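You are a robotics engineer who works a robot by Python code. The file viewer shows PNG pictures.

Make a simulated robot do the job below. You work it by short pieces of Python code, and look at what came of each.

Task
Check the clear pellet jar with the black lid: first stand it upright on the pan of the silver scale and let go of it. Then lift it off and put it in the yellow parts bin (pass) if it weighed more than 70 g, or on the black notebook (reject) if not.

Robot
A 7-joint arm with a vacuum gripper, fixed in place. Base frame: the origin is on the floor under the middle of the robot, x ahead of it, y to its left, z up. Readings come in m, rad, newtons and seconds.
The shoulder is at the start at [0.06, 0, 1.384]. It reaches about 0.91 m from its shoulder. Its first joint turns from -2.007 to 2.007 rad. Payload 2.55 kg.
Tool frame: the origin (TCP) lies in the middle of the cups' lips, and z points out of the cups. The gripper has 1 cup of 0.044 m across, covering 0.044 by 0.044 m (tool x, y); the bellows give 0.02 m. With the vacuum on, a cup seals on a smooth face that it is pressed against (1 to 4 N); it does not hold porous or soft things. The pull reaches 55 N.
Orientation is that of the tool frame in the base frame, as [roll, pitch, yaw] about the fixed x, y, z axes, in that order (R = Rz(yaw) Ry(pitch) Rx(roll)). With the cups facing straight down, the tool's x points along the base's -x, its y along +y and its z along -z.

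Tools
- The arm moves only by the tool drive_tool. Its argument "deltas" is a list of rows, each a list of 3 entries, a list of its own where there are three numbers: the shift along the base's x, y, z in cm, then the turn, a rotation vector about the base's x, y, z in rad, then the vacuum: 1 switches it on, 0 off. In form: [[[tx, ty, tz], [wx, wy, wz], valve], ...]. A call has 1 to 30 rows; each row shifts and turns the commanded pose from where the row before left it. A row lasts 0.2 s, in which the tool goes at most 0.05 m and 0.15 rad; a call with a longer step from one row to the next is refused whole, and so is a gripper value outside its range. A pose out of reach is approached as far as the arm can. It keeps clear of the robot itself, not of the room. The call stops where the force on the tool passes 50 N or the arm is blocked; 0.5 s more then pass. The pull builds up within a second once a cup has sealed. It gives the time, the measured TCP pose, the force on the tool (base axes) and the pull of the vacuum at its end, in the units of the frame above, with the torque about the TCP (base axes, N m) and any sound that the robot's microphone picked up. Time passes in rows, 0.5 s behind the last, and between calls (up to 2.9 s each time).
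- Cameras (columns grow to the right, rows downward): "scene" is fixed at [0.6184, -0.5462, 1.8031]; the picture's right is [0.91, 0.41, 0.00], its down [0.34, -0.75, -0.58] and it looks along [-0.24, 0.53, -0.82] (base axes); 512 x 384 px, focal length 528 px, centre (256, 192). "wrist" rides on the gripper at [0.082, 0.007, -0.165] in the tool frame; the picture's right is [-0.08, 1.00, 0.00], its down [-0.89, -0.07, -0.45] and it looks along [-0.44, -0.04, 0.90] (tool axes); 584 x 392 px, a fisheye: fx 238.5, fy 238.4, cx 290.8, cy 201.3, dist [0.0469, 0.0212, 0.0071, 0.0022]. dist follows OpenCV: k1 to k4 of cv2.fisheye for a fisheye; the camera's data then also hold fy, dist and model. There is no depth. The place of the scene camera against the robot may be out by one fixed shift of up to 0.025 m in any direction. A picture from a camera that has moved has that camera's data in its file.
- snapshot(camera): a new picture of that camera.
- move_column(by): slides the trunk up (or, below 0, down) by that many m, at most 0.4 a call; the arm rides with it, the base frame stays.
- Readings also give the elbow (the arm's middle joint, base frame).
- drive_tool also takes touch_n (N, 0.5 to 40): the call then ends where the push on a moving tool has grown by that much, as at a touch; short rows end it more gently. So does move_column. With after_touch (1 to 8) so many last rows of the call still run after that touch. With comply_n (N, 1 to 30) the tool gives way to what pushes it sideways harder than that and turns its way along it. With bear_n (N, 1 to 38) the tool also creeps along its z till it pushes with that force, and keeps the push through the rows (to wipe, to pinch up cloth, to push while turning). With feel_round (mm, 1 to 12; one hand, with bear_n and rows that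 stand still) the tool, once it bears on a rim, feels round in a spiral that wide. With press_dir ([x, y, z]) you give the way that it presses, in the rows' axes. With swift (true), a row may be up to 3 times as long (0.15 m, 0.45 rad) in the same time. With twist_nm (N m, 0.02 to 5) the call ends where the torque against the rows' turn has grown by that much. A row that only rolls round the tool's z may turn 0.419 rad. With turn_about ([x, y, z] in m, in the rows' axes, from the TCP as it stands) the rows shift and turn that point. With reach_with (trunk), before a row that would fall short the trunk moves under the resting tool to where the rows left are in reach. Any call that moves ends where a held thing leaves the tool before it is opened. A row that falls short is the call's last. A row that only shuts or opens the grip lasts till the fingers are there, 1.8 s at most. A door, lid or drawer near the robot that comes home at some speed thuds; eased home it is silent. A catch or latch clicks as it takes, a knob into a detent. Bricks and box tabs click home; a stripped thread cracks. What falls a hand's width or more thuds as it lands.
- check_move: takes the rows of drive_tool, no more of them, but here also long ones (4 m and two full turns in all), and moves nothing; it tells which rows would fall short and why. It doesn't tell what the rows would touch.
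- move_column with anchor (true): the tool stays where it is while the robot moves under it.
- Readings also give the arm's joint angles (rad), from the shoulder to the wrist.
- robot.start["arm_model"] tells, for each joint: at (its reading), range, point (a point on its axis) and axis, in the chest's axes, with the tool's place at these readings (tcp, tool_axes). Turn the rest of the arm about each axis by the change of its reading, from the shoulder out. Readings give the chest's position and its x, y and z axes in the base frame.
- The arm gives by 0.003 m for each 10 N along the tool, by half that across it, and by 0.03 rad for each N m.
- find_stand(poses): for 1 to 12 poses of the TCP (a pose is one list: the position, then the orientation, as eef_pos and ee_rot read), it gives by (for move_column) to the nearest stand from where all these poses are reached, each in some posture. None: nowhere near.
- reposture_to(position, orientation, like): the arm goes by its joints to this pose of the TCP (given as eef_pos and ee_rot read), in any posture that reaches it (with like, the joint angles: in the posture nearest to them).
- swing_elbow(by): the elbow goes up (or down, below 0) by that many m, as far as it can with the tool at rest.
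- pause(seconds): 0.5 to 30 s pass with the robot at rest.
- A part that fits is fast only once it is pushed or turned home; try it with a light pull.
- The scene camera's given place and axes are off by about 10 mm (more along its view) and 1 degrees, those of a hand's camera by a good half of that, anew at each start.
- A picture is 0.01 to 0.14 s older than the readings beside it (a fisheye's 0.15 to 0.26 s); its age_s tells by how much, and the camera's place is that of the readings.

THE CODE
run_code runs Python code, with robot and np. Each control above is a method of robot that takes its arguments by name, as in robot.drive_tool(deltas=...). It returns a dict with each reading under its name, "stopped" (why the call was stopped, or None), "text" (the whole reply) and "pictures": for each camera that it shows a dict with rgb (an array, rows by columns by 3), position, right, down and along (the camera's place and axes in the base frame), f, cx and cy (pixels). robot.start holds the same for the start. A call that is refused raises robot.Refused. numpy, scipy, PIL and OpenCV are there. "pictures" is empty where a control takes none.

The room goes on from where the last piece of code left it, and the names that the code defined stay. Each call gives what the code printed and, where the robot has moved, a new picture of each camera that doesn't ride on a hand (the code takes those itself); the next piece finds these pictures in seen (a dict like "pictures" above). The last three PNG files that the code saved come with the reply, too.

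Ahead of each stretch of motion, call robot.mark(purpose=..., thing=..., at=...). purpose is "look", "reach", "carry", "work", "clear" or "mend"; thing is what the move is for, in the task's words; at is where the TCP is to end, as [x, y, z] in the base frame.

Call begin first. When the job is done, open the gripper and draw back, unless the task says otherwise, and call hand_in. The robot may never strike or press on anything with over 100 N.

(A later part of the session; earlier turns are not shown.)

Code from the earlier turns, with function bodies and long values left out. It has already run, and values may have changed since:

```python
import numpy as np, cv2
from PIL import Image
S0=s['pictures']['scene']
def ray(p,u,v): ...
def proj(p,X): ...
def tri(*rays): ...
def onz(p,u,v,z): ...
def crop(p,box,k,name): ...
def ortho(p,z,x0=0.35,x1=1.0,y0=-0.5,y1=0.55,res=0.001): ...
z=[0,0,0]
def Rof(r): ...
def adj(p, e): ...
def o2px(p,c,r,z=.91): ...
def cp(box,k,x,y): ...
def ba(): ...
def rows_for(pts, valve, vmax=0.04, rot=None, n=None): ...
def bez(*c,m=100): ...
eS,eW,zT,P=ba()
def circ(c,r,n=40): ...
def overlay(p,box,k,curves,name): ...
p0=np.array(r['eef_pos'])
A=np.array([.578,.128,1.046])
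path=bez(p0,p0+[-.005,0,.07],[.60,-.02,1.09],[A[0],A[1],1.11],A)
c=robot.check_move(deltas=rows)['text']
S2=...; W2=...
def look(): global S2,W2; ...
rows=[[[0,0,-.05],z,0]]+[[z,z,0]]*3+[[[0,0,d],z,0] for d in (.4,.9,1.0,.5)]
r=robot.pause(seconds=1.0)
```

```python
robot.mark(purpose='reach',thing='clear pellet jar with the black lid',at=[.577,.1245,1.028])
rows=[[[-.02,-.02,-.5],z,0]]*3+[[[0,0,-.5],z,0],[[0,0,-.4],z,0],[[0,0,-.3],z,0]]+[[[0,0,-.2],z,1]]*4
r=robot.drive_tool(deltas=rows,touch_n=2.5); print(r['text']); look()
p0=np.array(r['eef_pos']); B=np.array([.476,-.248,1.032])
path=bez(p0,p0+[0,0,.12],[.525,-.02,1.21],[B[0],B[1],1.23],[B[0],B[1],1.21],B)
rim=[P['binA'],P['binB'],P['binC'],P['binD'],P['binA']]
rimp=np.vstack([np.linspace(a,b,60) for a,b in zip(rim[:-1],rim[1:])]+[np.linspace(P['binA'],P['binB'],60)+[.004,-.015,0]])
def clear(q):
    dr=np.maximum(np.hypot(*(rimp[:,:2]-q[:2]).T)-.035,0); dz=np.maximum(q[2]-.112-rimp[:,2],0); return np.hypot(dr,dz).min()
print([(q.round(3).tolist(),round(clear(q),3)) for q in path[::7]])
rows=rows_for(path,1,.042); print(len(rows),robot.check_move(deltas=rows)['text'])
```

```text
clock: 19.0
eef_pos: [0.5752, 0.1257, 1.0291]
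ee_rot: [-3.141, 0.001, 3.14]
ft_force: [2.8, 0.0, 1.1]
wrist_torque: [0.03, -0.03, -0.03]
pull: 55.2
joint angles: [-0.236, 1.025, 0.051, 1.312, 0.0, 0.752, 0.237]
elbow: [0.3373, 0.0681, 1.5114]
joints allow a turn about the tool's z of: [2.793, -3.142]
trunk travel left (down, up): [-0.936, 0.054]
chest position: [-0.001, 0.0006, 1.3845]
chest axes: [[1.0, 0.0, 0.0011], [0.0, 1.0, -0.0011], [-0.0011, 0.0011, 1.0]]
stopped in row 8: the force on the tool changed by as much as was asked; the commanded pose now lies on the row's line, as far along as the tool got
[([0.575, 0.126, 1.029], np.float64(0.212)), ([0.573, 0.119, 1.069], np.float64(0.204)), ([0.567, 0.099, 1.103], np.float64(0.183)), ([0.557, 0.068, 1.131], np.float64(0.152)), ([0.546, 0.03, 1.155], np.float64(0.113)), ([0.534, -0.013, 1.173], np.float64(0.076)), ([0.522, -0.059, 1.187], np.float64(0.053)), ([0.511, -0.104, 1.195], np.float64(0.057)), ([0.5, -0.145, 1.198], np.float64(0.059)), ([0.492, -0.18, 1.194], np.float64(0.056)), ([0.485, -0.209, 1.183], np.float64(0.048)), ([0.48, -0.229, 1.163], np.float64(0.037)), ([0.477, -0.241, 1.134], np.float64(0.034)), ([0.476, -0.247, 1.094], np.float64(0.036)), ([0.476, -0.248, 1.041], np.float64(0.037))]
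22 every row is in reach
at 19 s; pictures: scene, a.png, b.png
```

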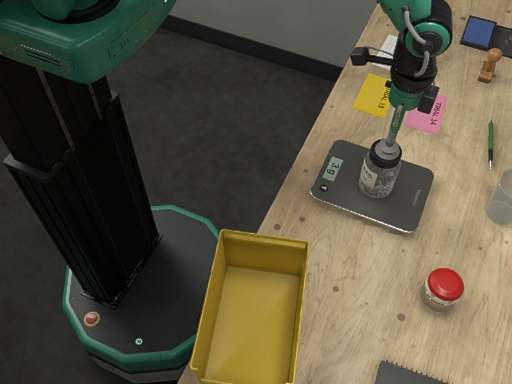

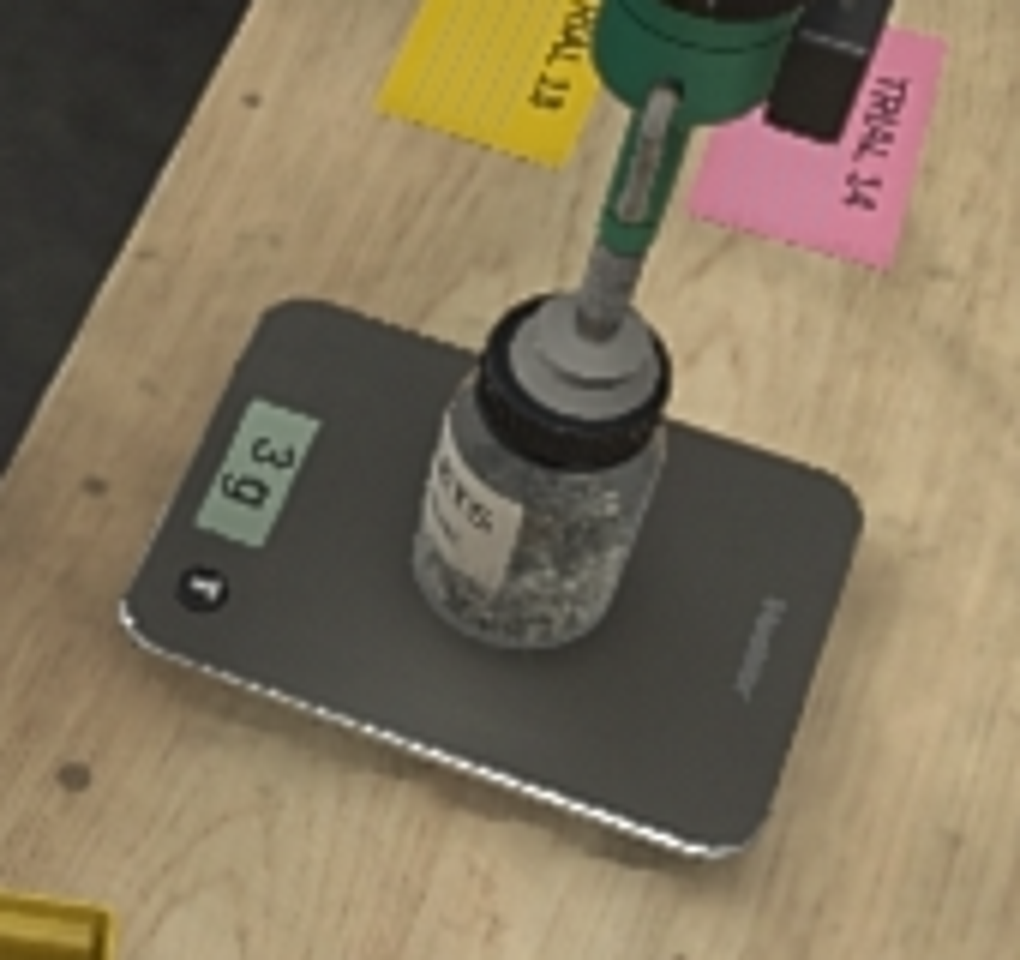

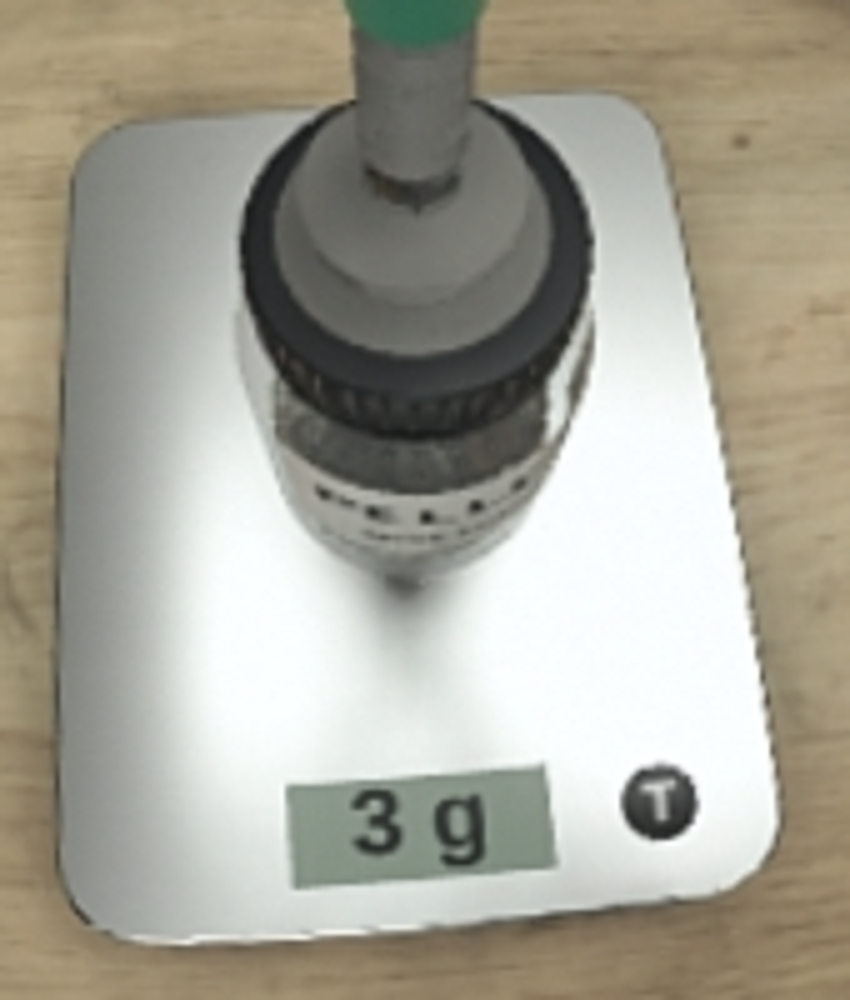

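```python
robot.mark(purpose='carry',thing='clear pellet jar with the black lid, to the yellow parts bin',at=[B[0],B[1],1.013])
r=robot.drive_tool(deltas=rows); print(r['text'])
def look2():
    global W2,S2
    W2=robot.snapshot(camera='wrist')['pictures']['wrist']; S2=robot.snapshot(camera='scene')['pictures']['scene']
    crop(S2,(170,204,350,384),5,'a.png'); Image.fromarray(W2['rgb']).resize((1168,784),Image.LANCZOS).save('w.png')
look2()
```

```text
clock: 23.9
eef_pos: [0.4782, -0.248, 1.0344]
ee_rot: [3.141, 0.002, 3.14]
ft_force: [2.7, -0.2, 1.8]
wrist_torque: [0.02, 0.02, -0.06]
pull: 55.1
joint angles: [0.539, 0.848, 0.173, 1.48, 0.002, 0.639, -0.539]
elbow: [0.2958, -0.1388, 1.5363]
joints allow a turn about the tool's z of: [3.491, -2.443]
trunk travel left (down, up): [-0.936, 0.054]
chest position: [-0.0012, 0.0011, 1.3845]
chest axes: [[1.0, 0.0, 0.0012], [0.0, 1.0, -0.0015], [-0.0012, 0.0015, 1.0]]
at 24 s; pictures: scene, a.png, w.png
```

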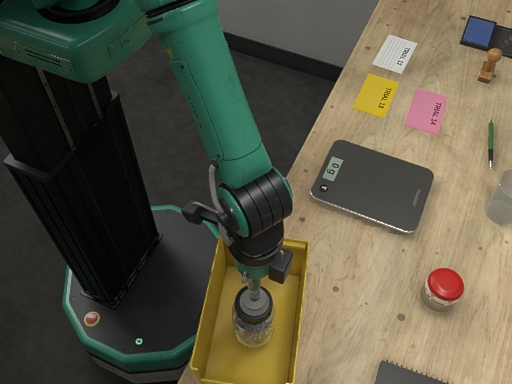

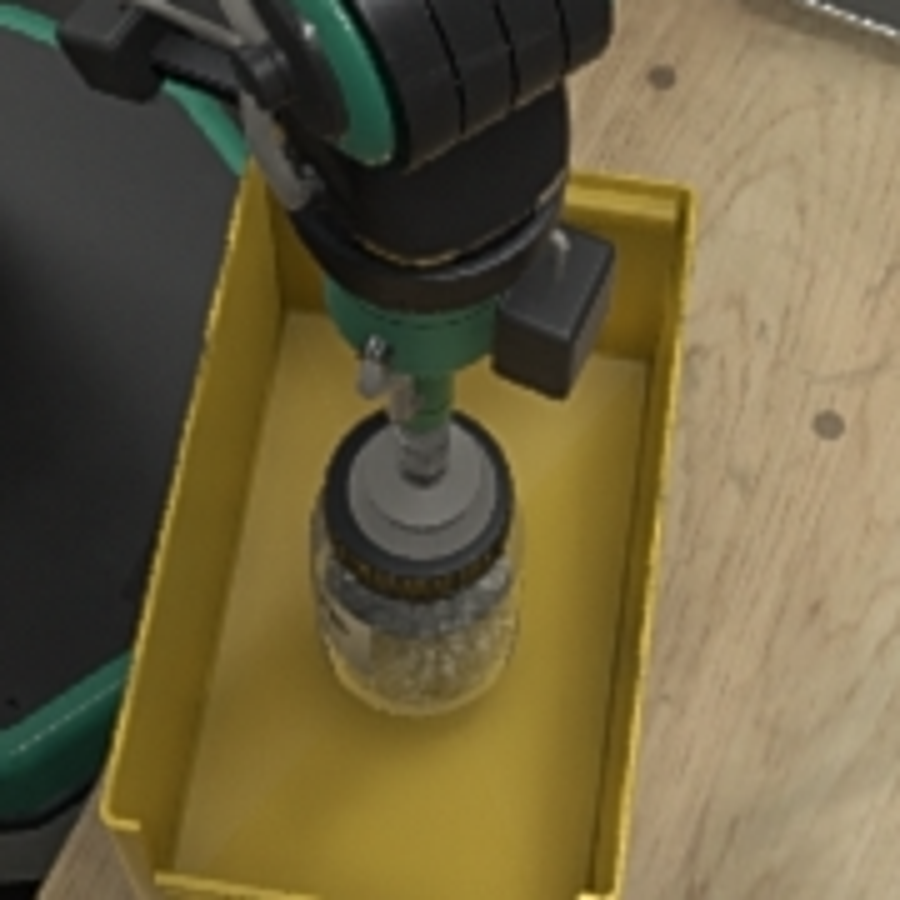

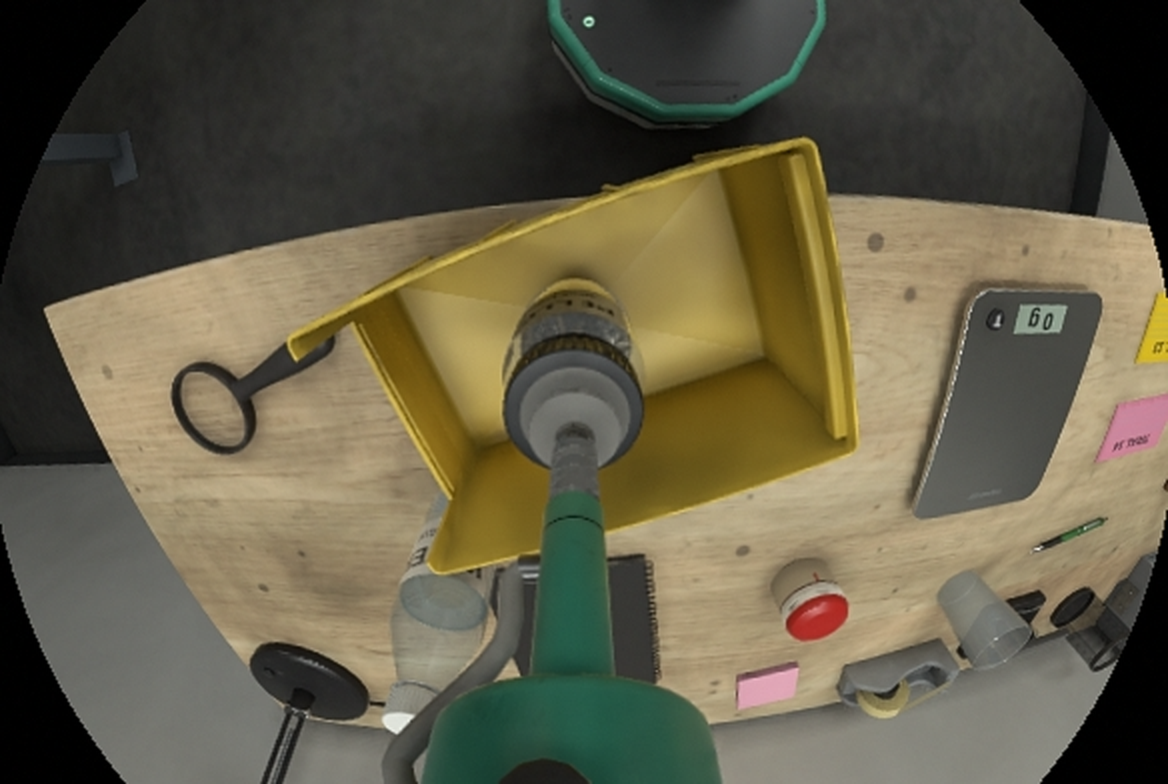

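```python
rows=[[[0,0,-.4],z,1]]*4+[[[0,0,-.2],z,1]]*9
r=robot.drive_tool(deltas=rows,touch_n=2.5); print(r['text'])
```

```text
clock: 25.8
eef_pos: [0.4771, -0.2477, 1.015]
ee_rot: [3.141, 0.002, 3.14]
ft_force: [2.6, 0.7, 2.0]
wrist_torque: [-0.01, -0.05, -0.01]
pull: 54.5
joint angles: [0.539, 0.89, 0.185, 1.457, 0.002, 0.611, -0.539]
elbow: [0.2968, -0.1443, 1.5264]
joints allow a turn about the tool's z of: [3.491, -2.443]
trunk travel left (down, up): [-0.936, 0.054]
chest position: [-0.0011, 0.0011, 1.3845]
chest axes: [[1.0, 0.0, 0.0012], [0.0, 1.0, -0.0015], [-0.0012, 0.0015, 1.0]]
stopped in row 7: the force on the tool changed by as much as was asked; the commanded pose now lies on the row's line, as far along as the tool got
at 26 s; pictures: scene
```

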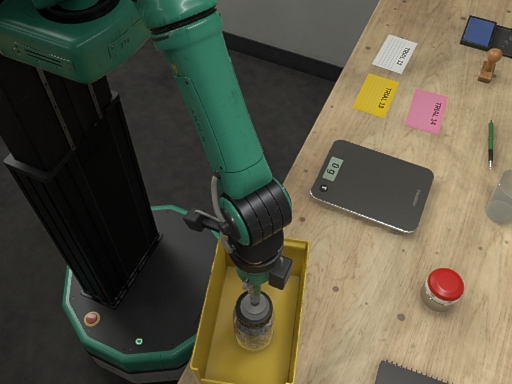

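```python
p0=np.array(r['eef_pos']); E=p0+[0,0,.15]
robot.mark(purpose='clear',thing='clear pellet jar with the black lid, in the yellow parts bin',at=E.tolist())
rows=[[z,z,0]]*4+rows_for([p0,E],0,.035)
r=robot.drive_tool(deltas=rows); print(r['text']); look2()
Image.fromarray(np.hstack([S0['rgb'],S2['rgb']])).resize((1536,576),Image.LANCZOS).save('c.png')
```

```text
clock: 28.6
eef_pos: [0.4783, -0.2496, 1.166]
ee_rot: [-3.141, 0.002, 3.14]
ft_force: [0.2, 0.5, -0.7]
wrist_torque: [-0.03, 0.0, 0.02]
pull: 0.0
joint angles: [0.539, 0.602, 0.099, 1.55, 0.0, 0.887, -0.538]
elbow: [0.2467, -0.11, 1.6099]
joints allow a turn about the tool's z of: [3.491, -2.443]
trunk travel left (down, up): [-0.936, 0.054]
chest position: [0.0008, 0.001, 1.384]
chest axes: [[1.0, 0.0, -0.0009], [0.0, 1.0, -0.0001], [0.0009, 0.0001, 1.0]]
at 29 s; pictures: scene, a.png, w.png, c.png
```

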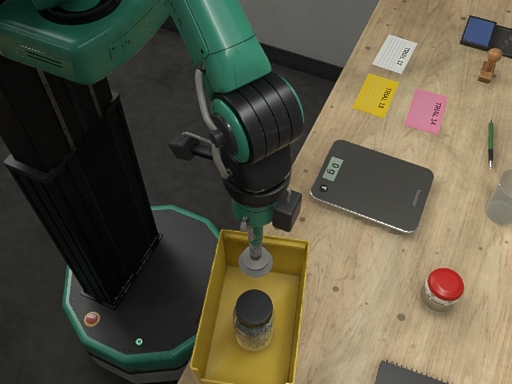

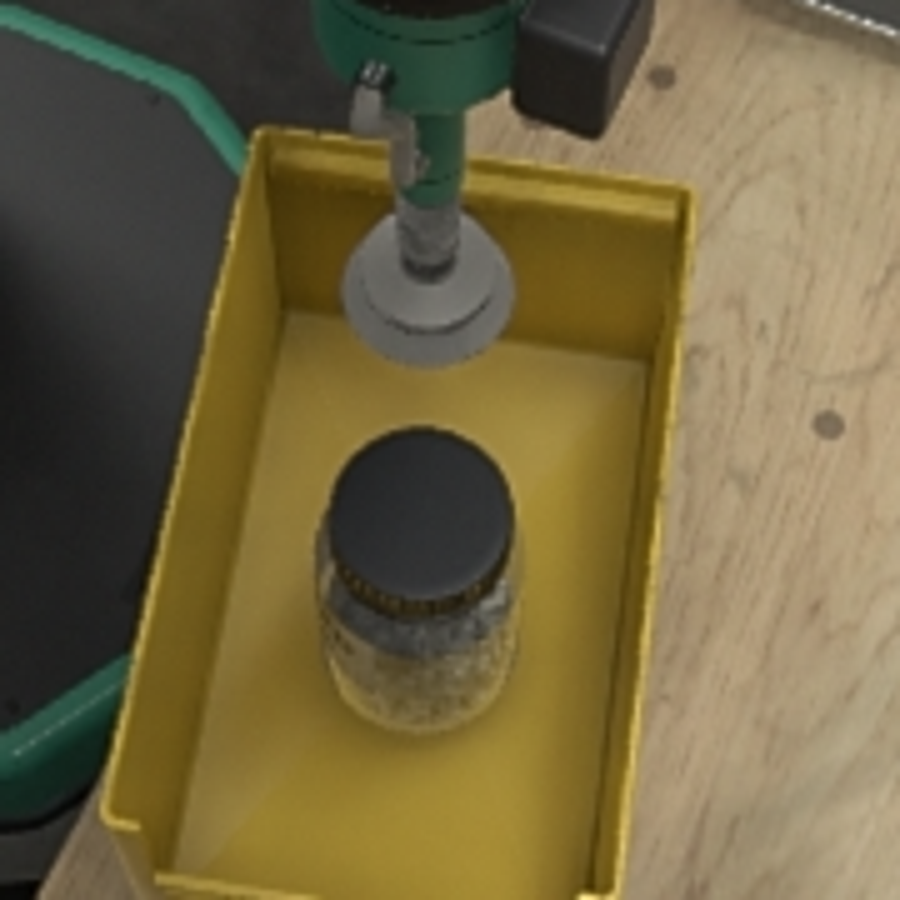

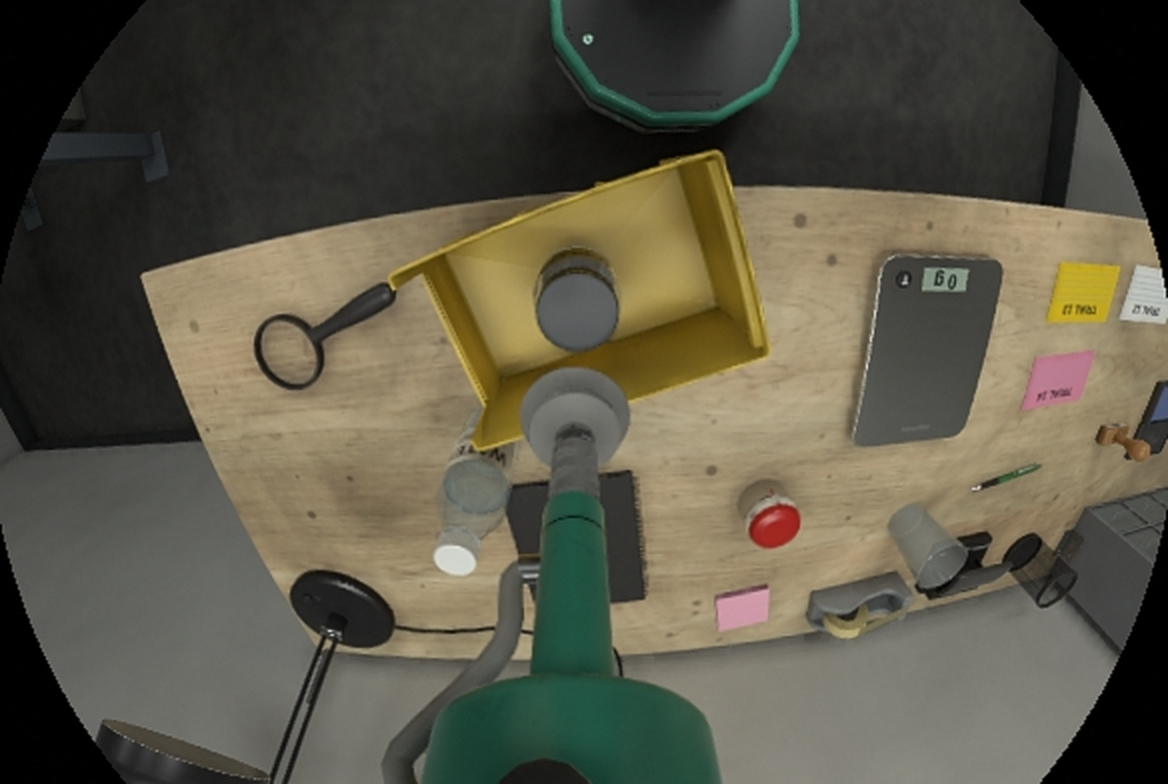

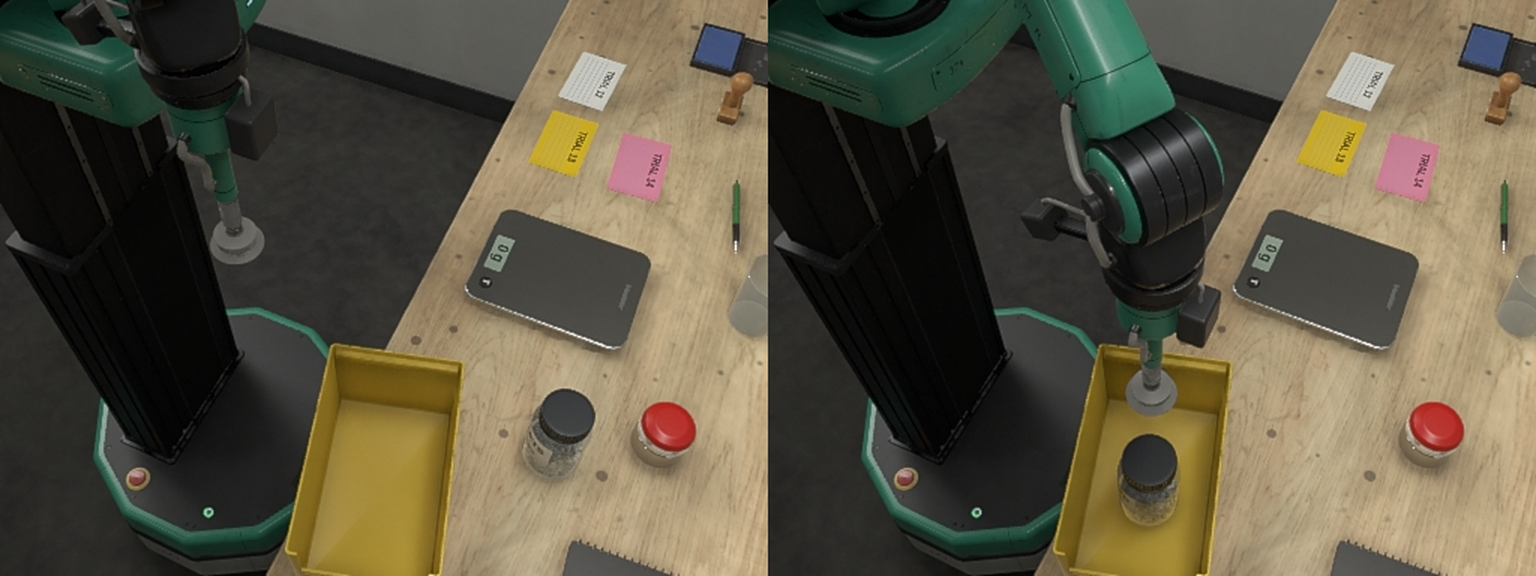

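Request:
hand_in()

```text
Handed in.
```

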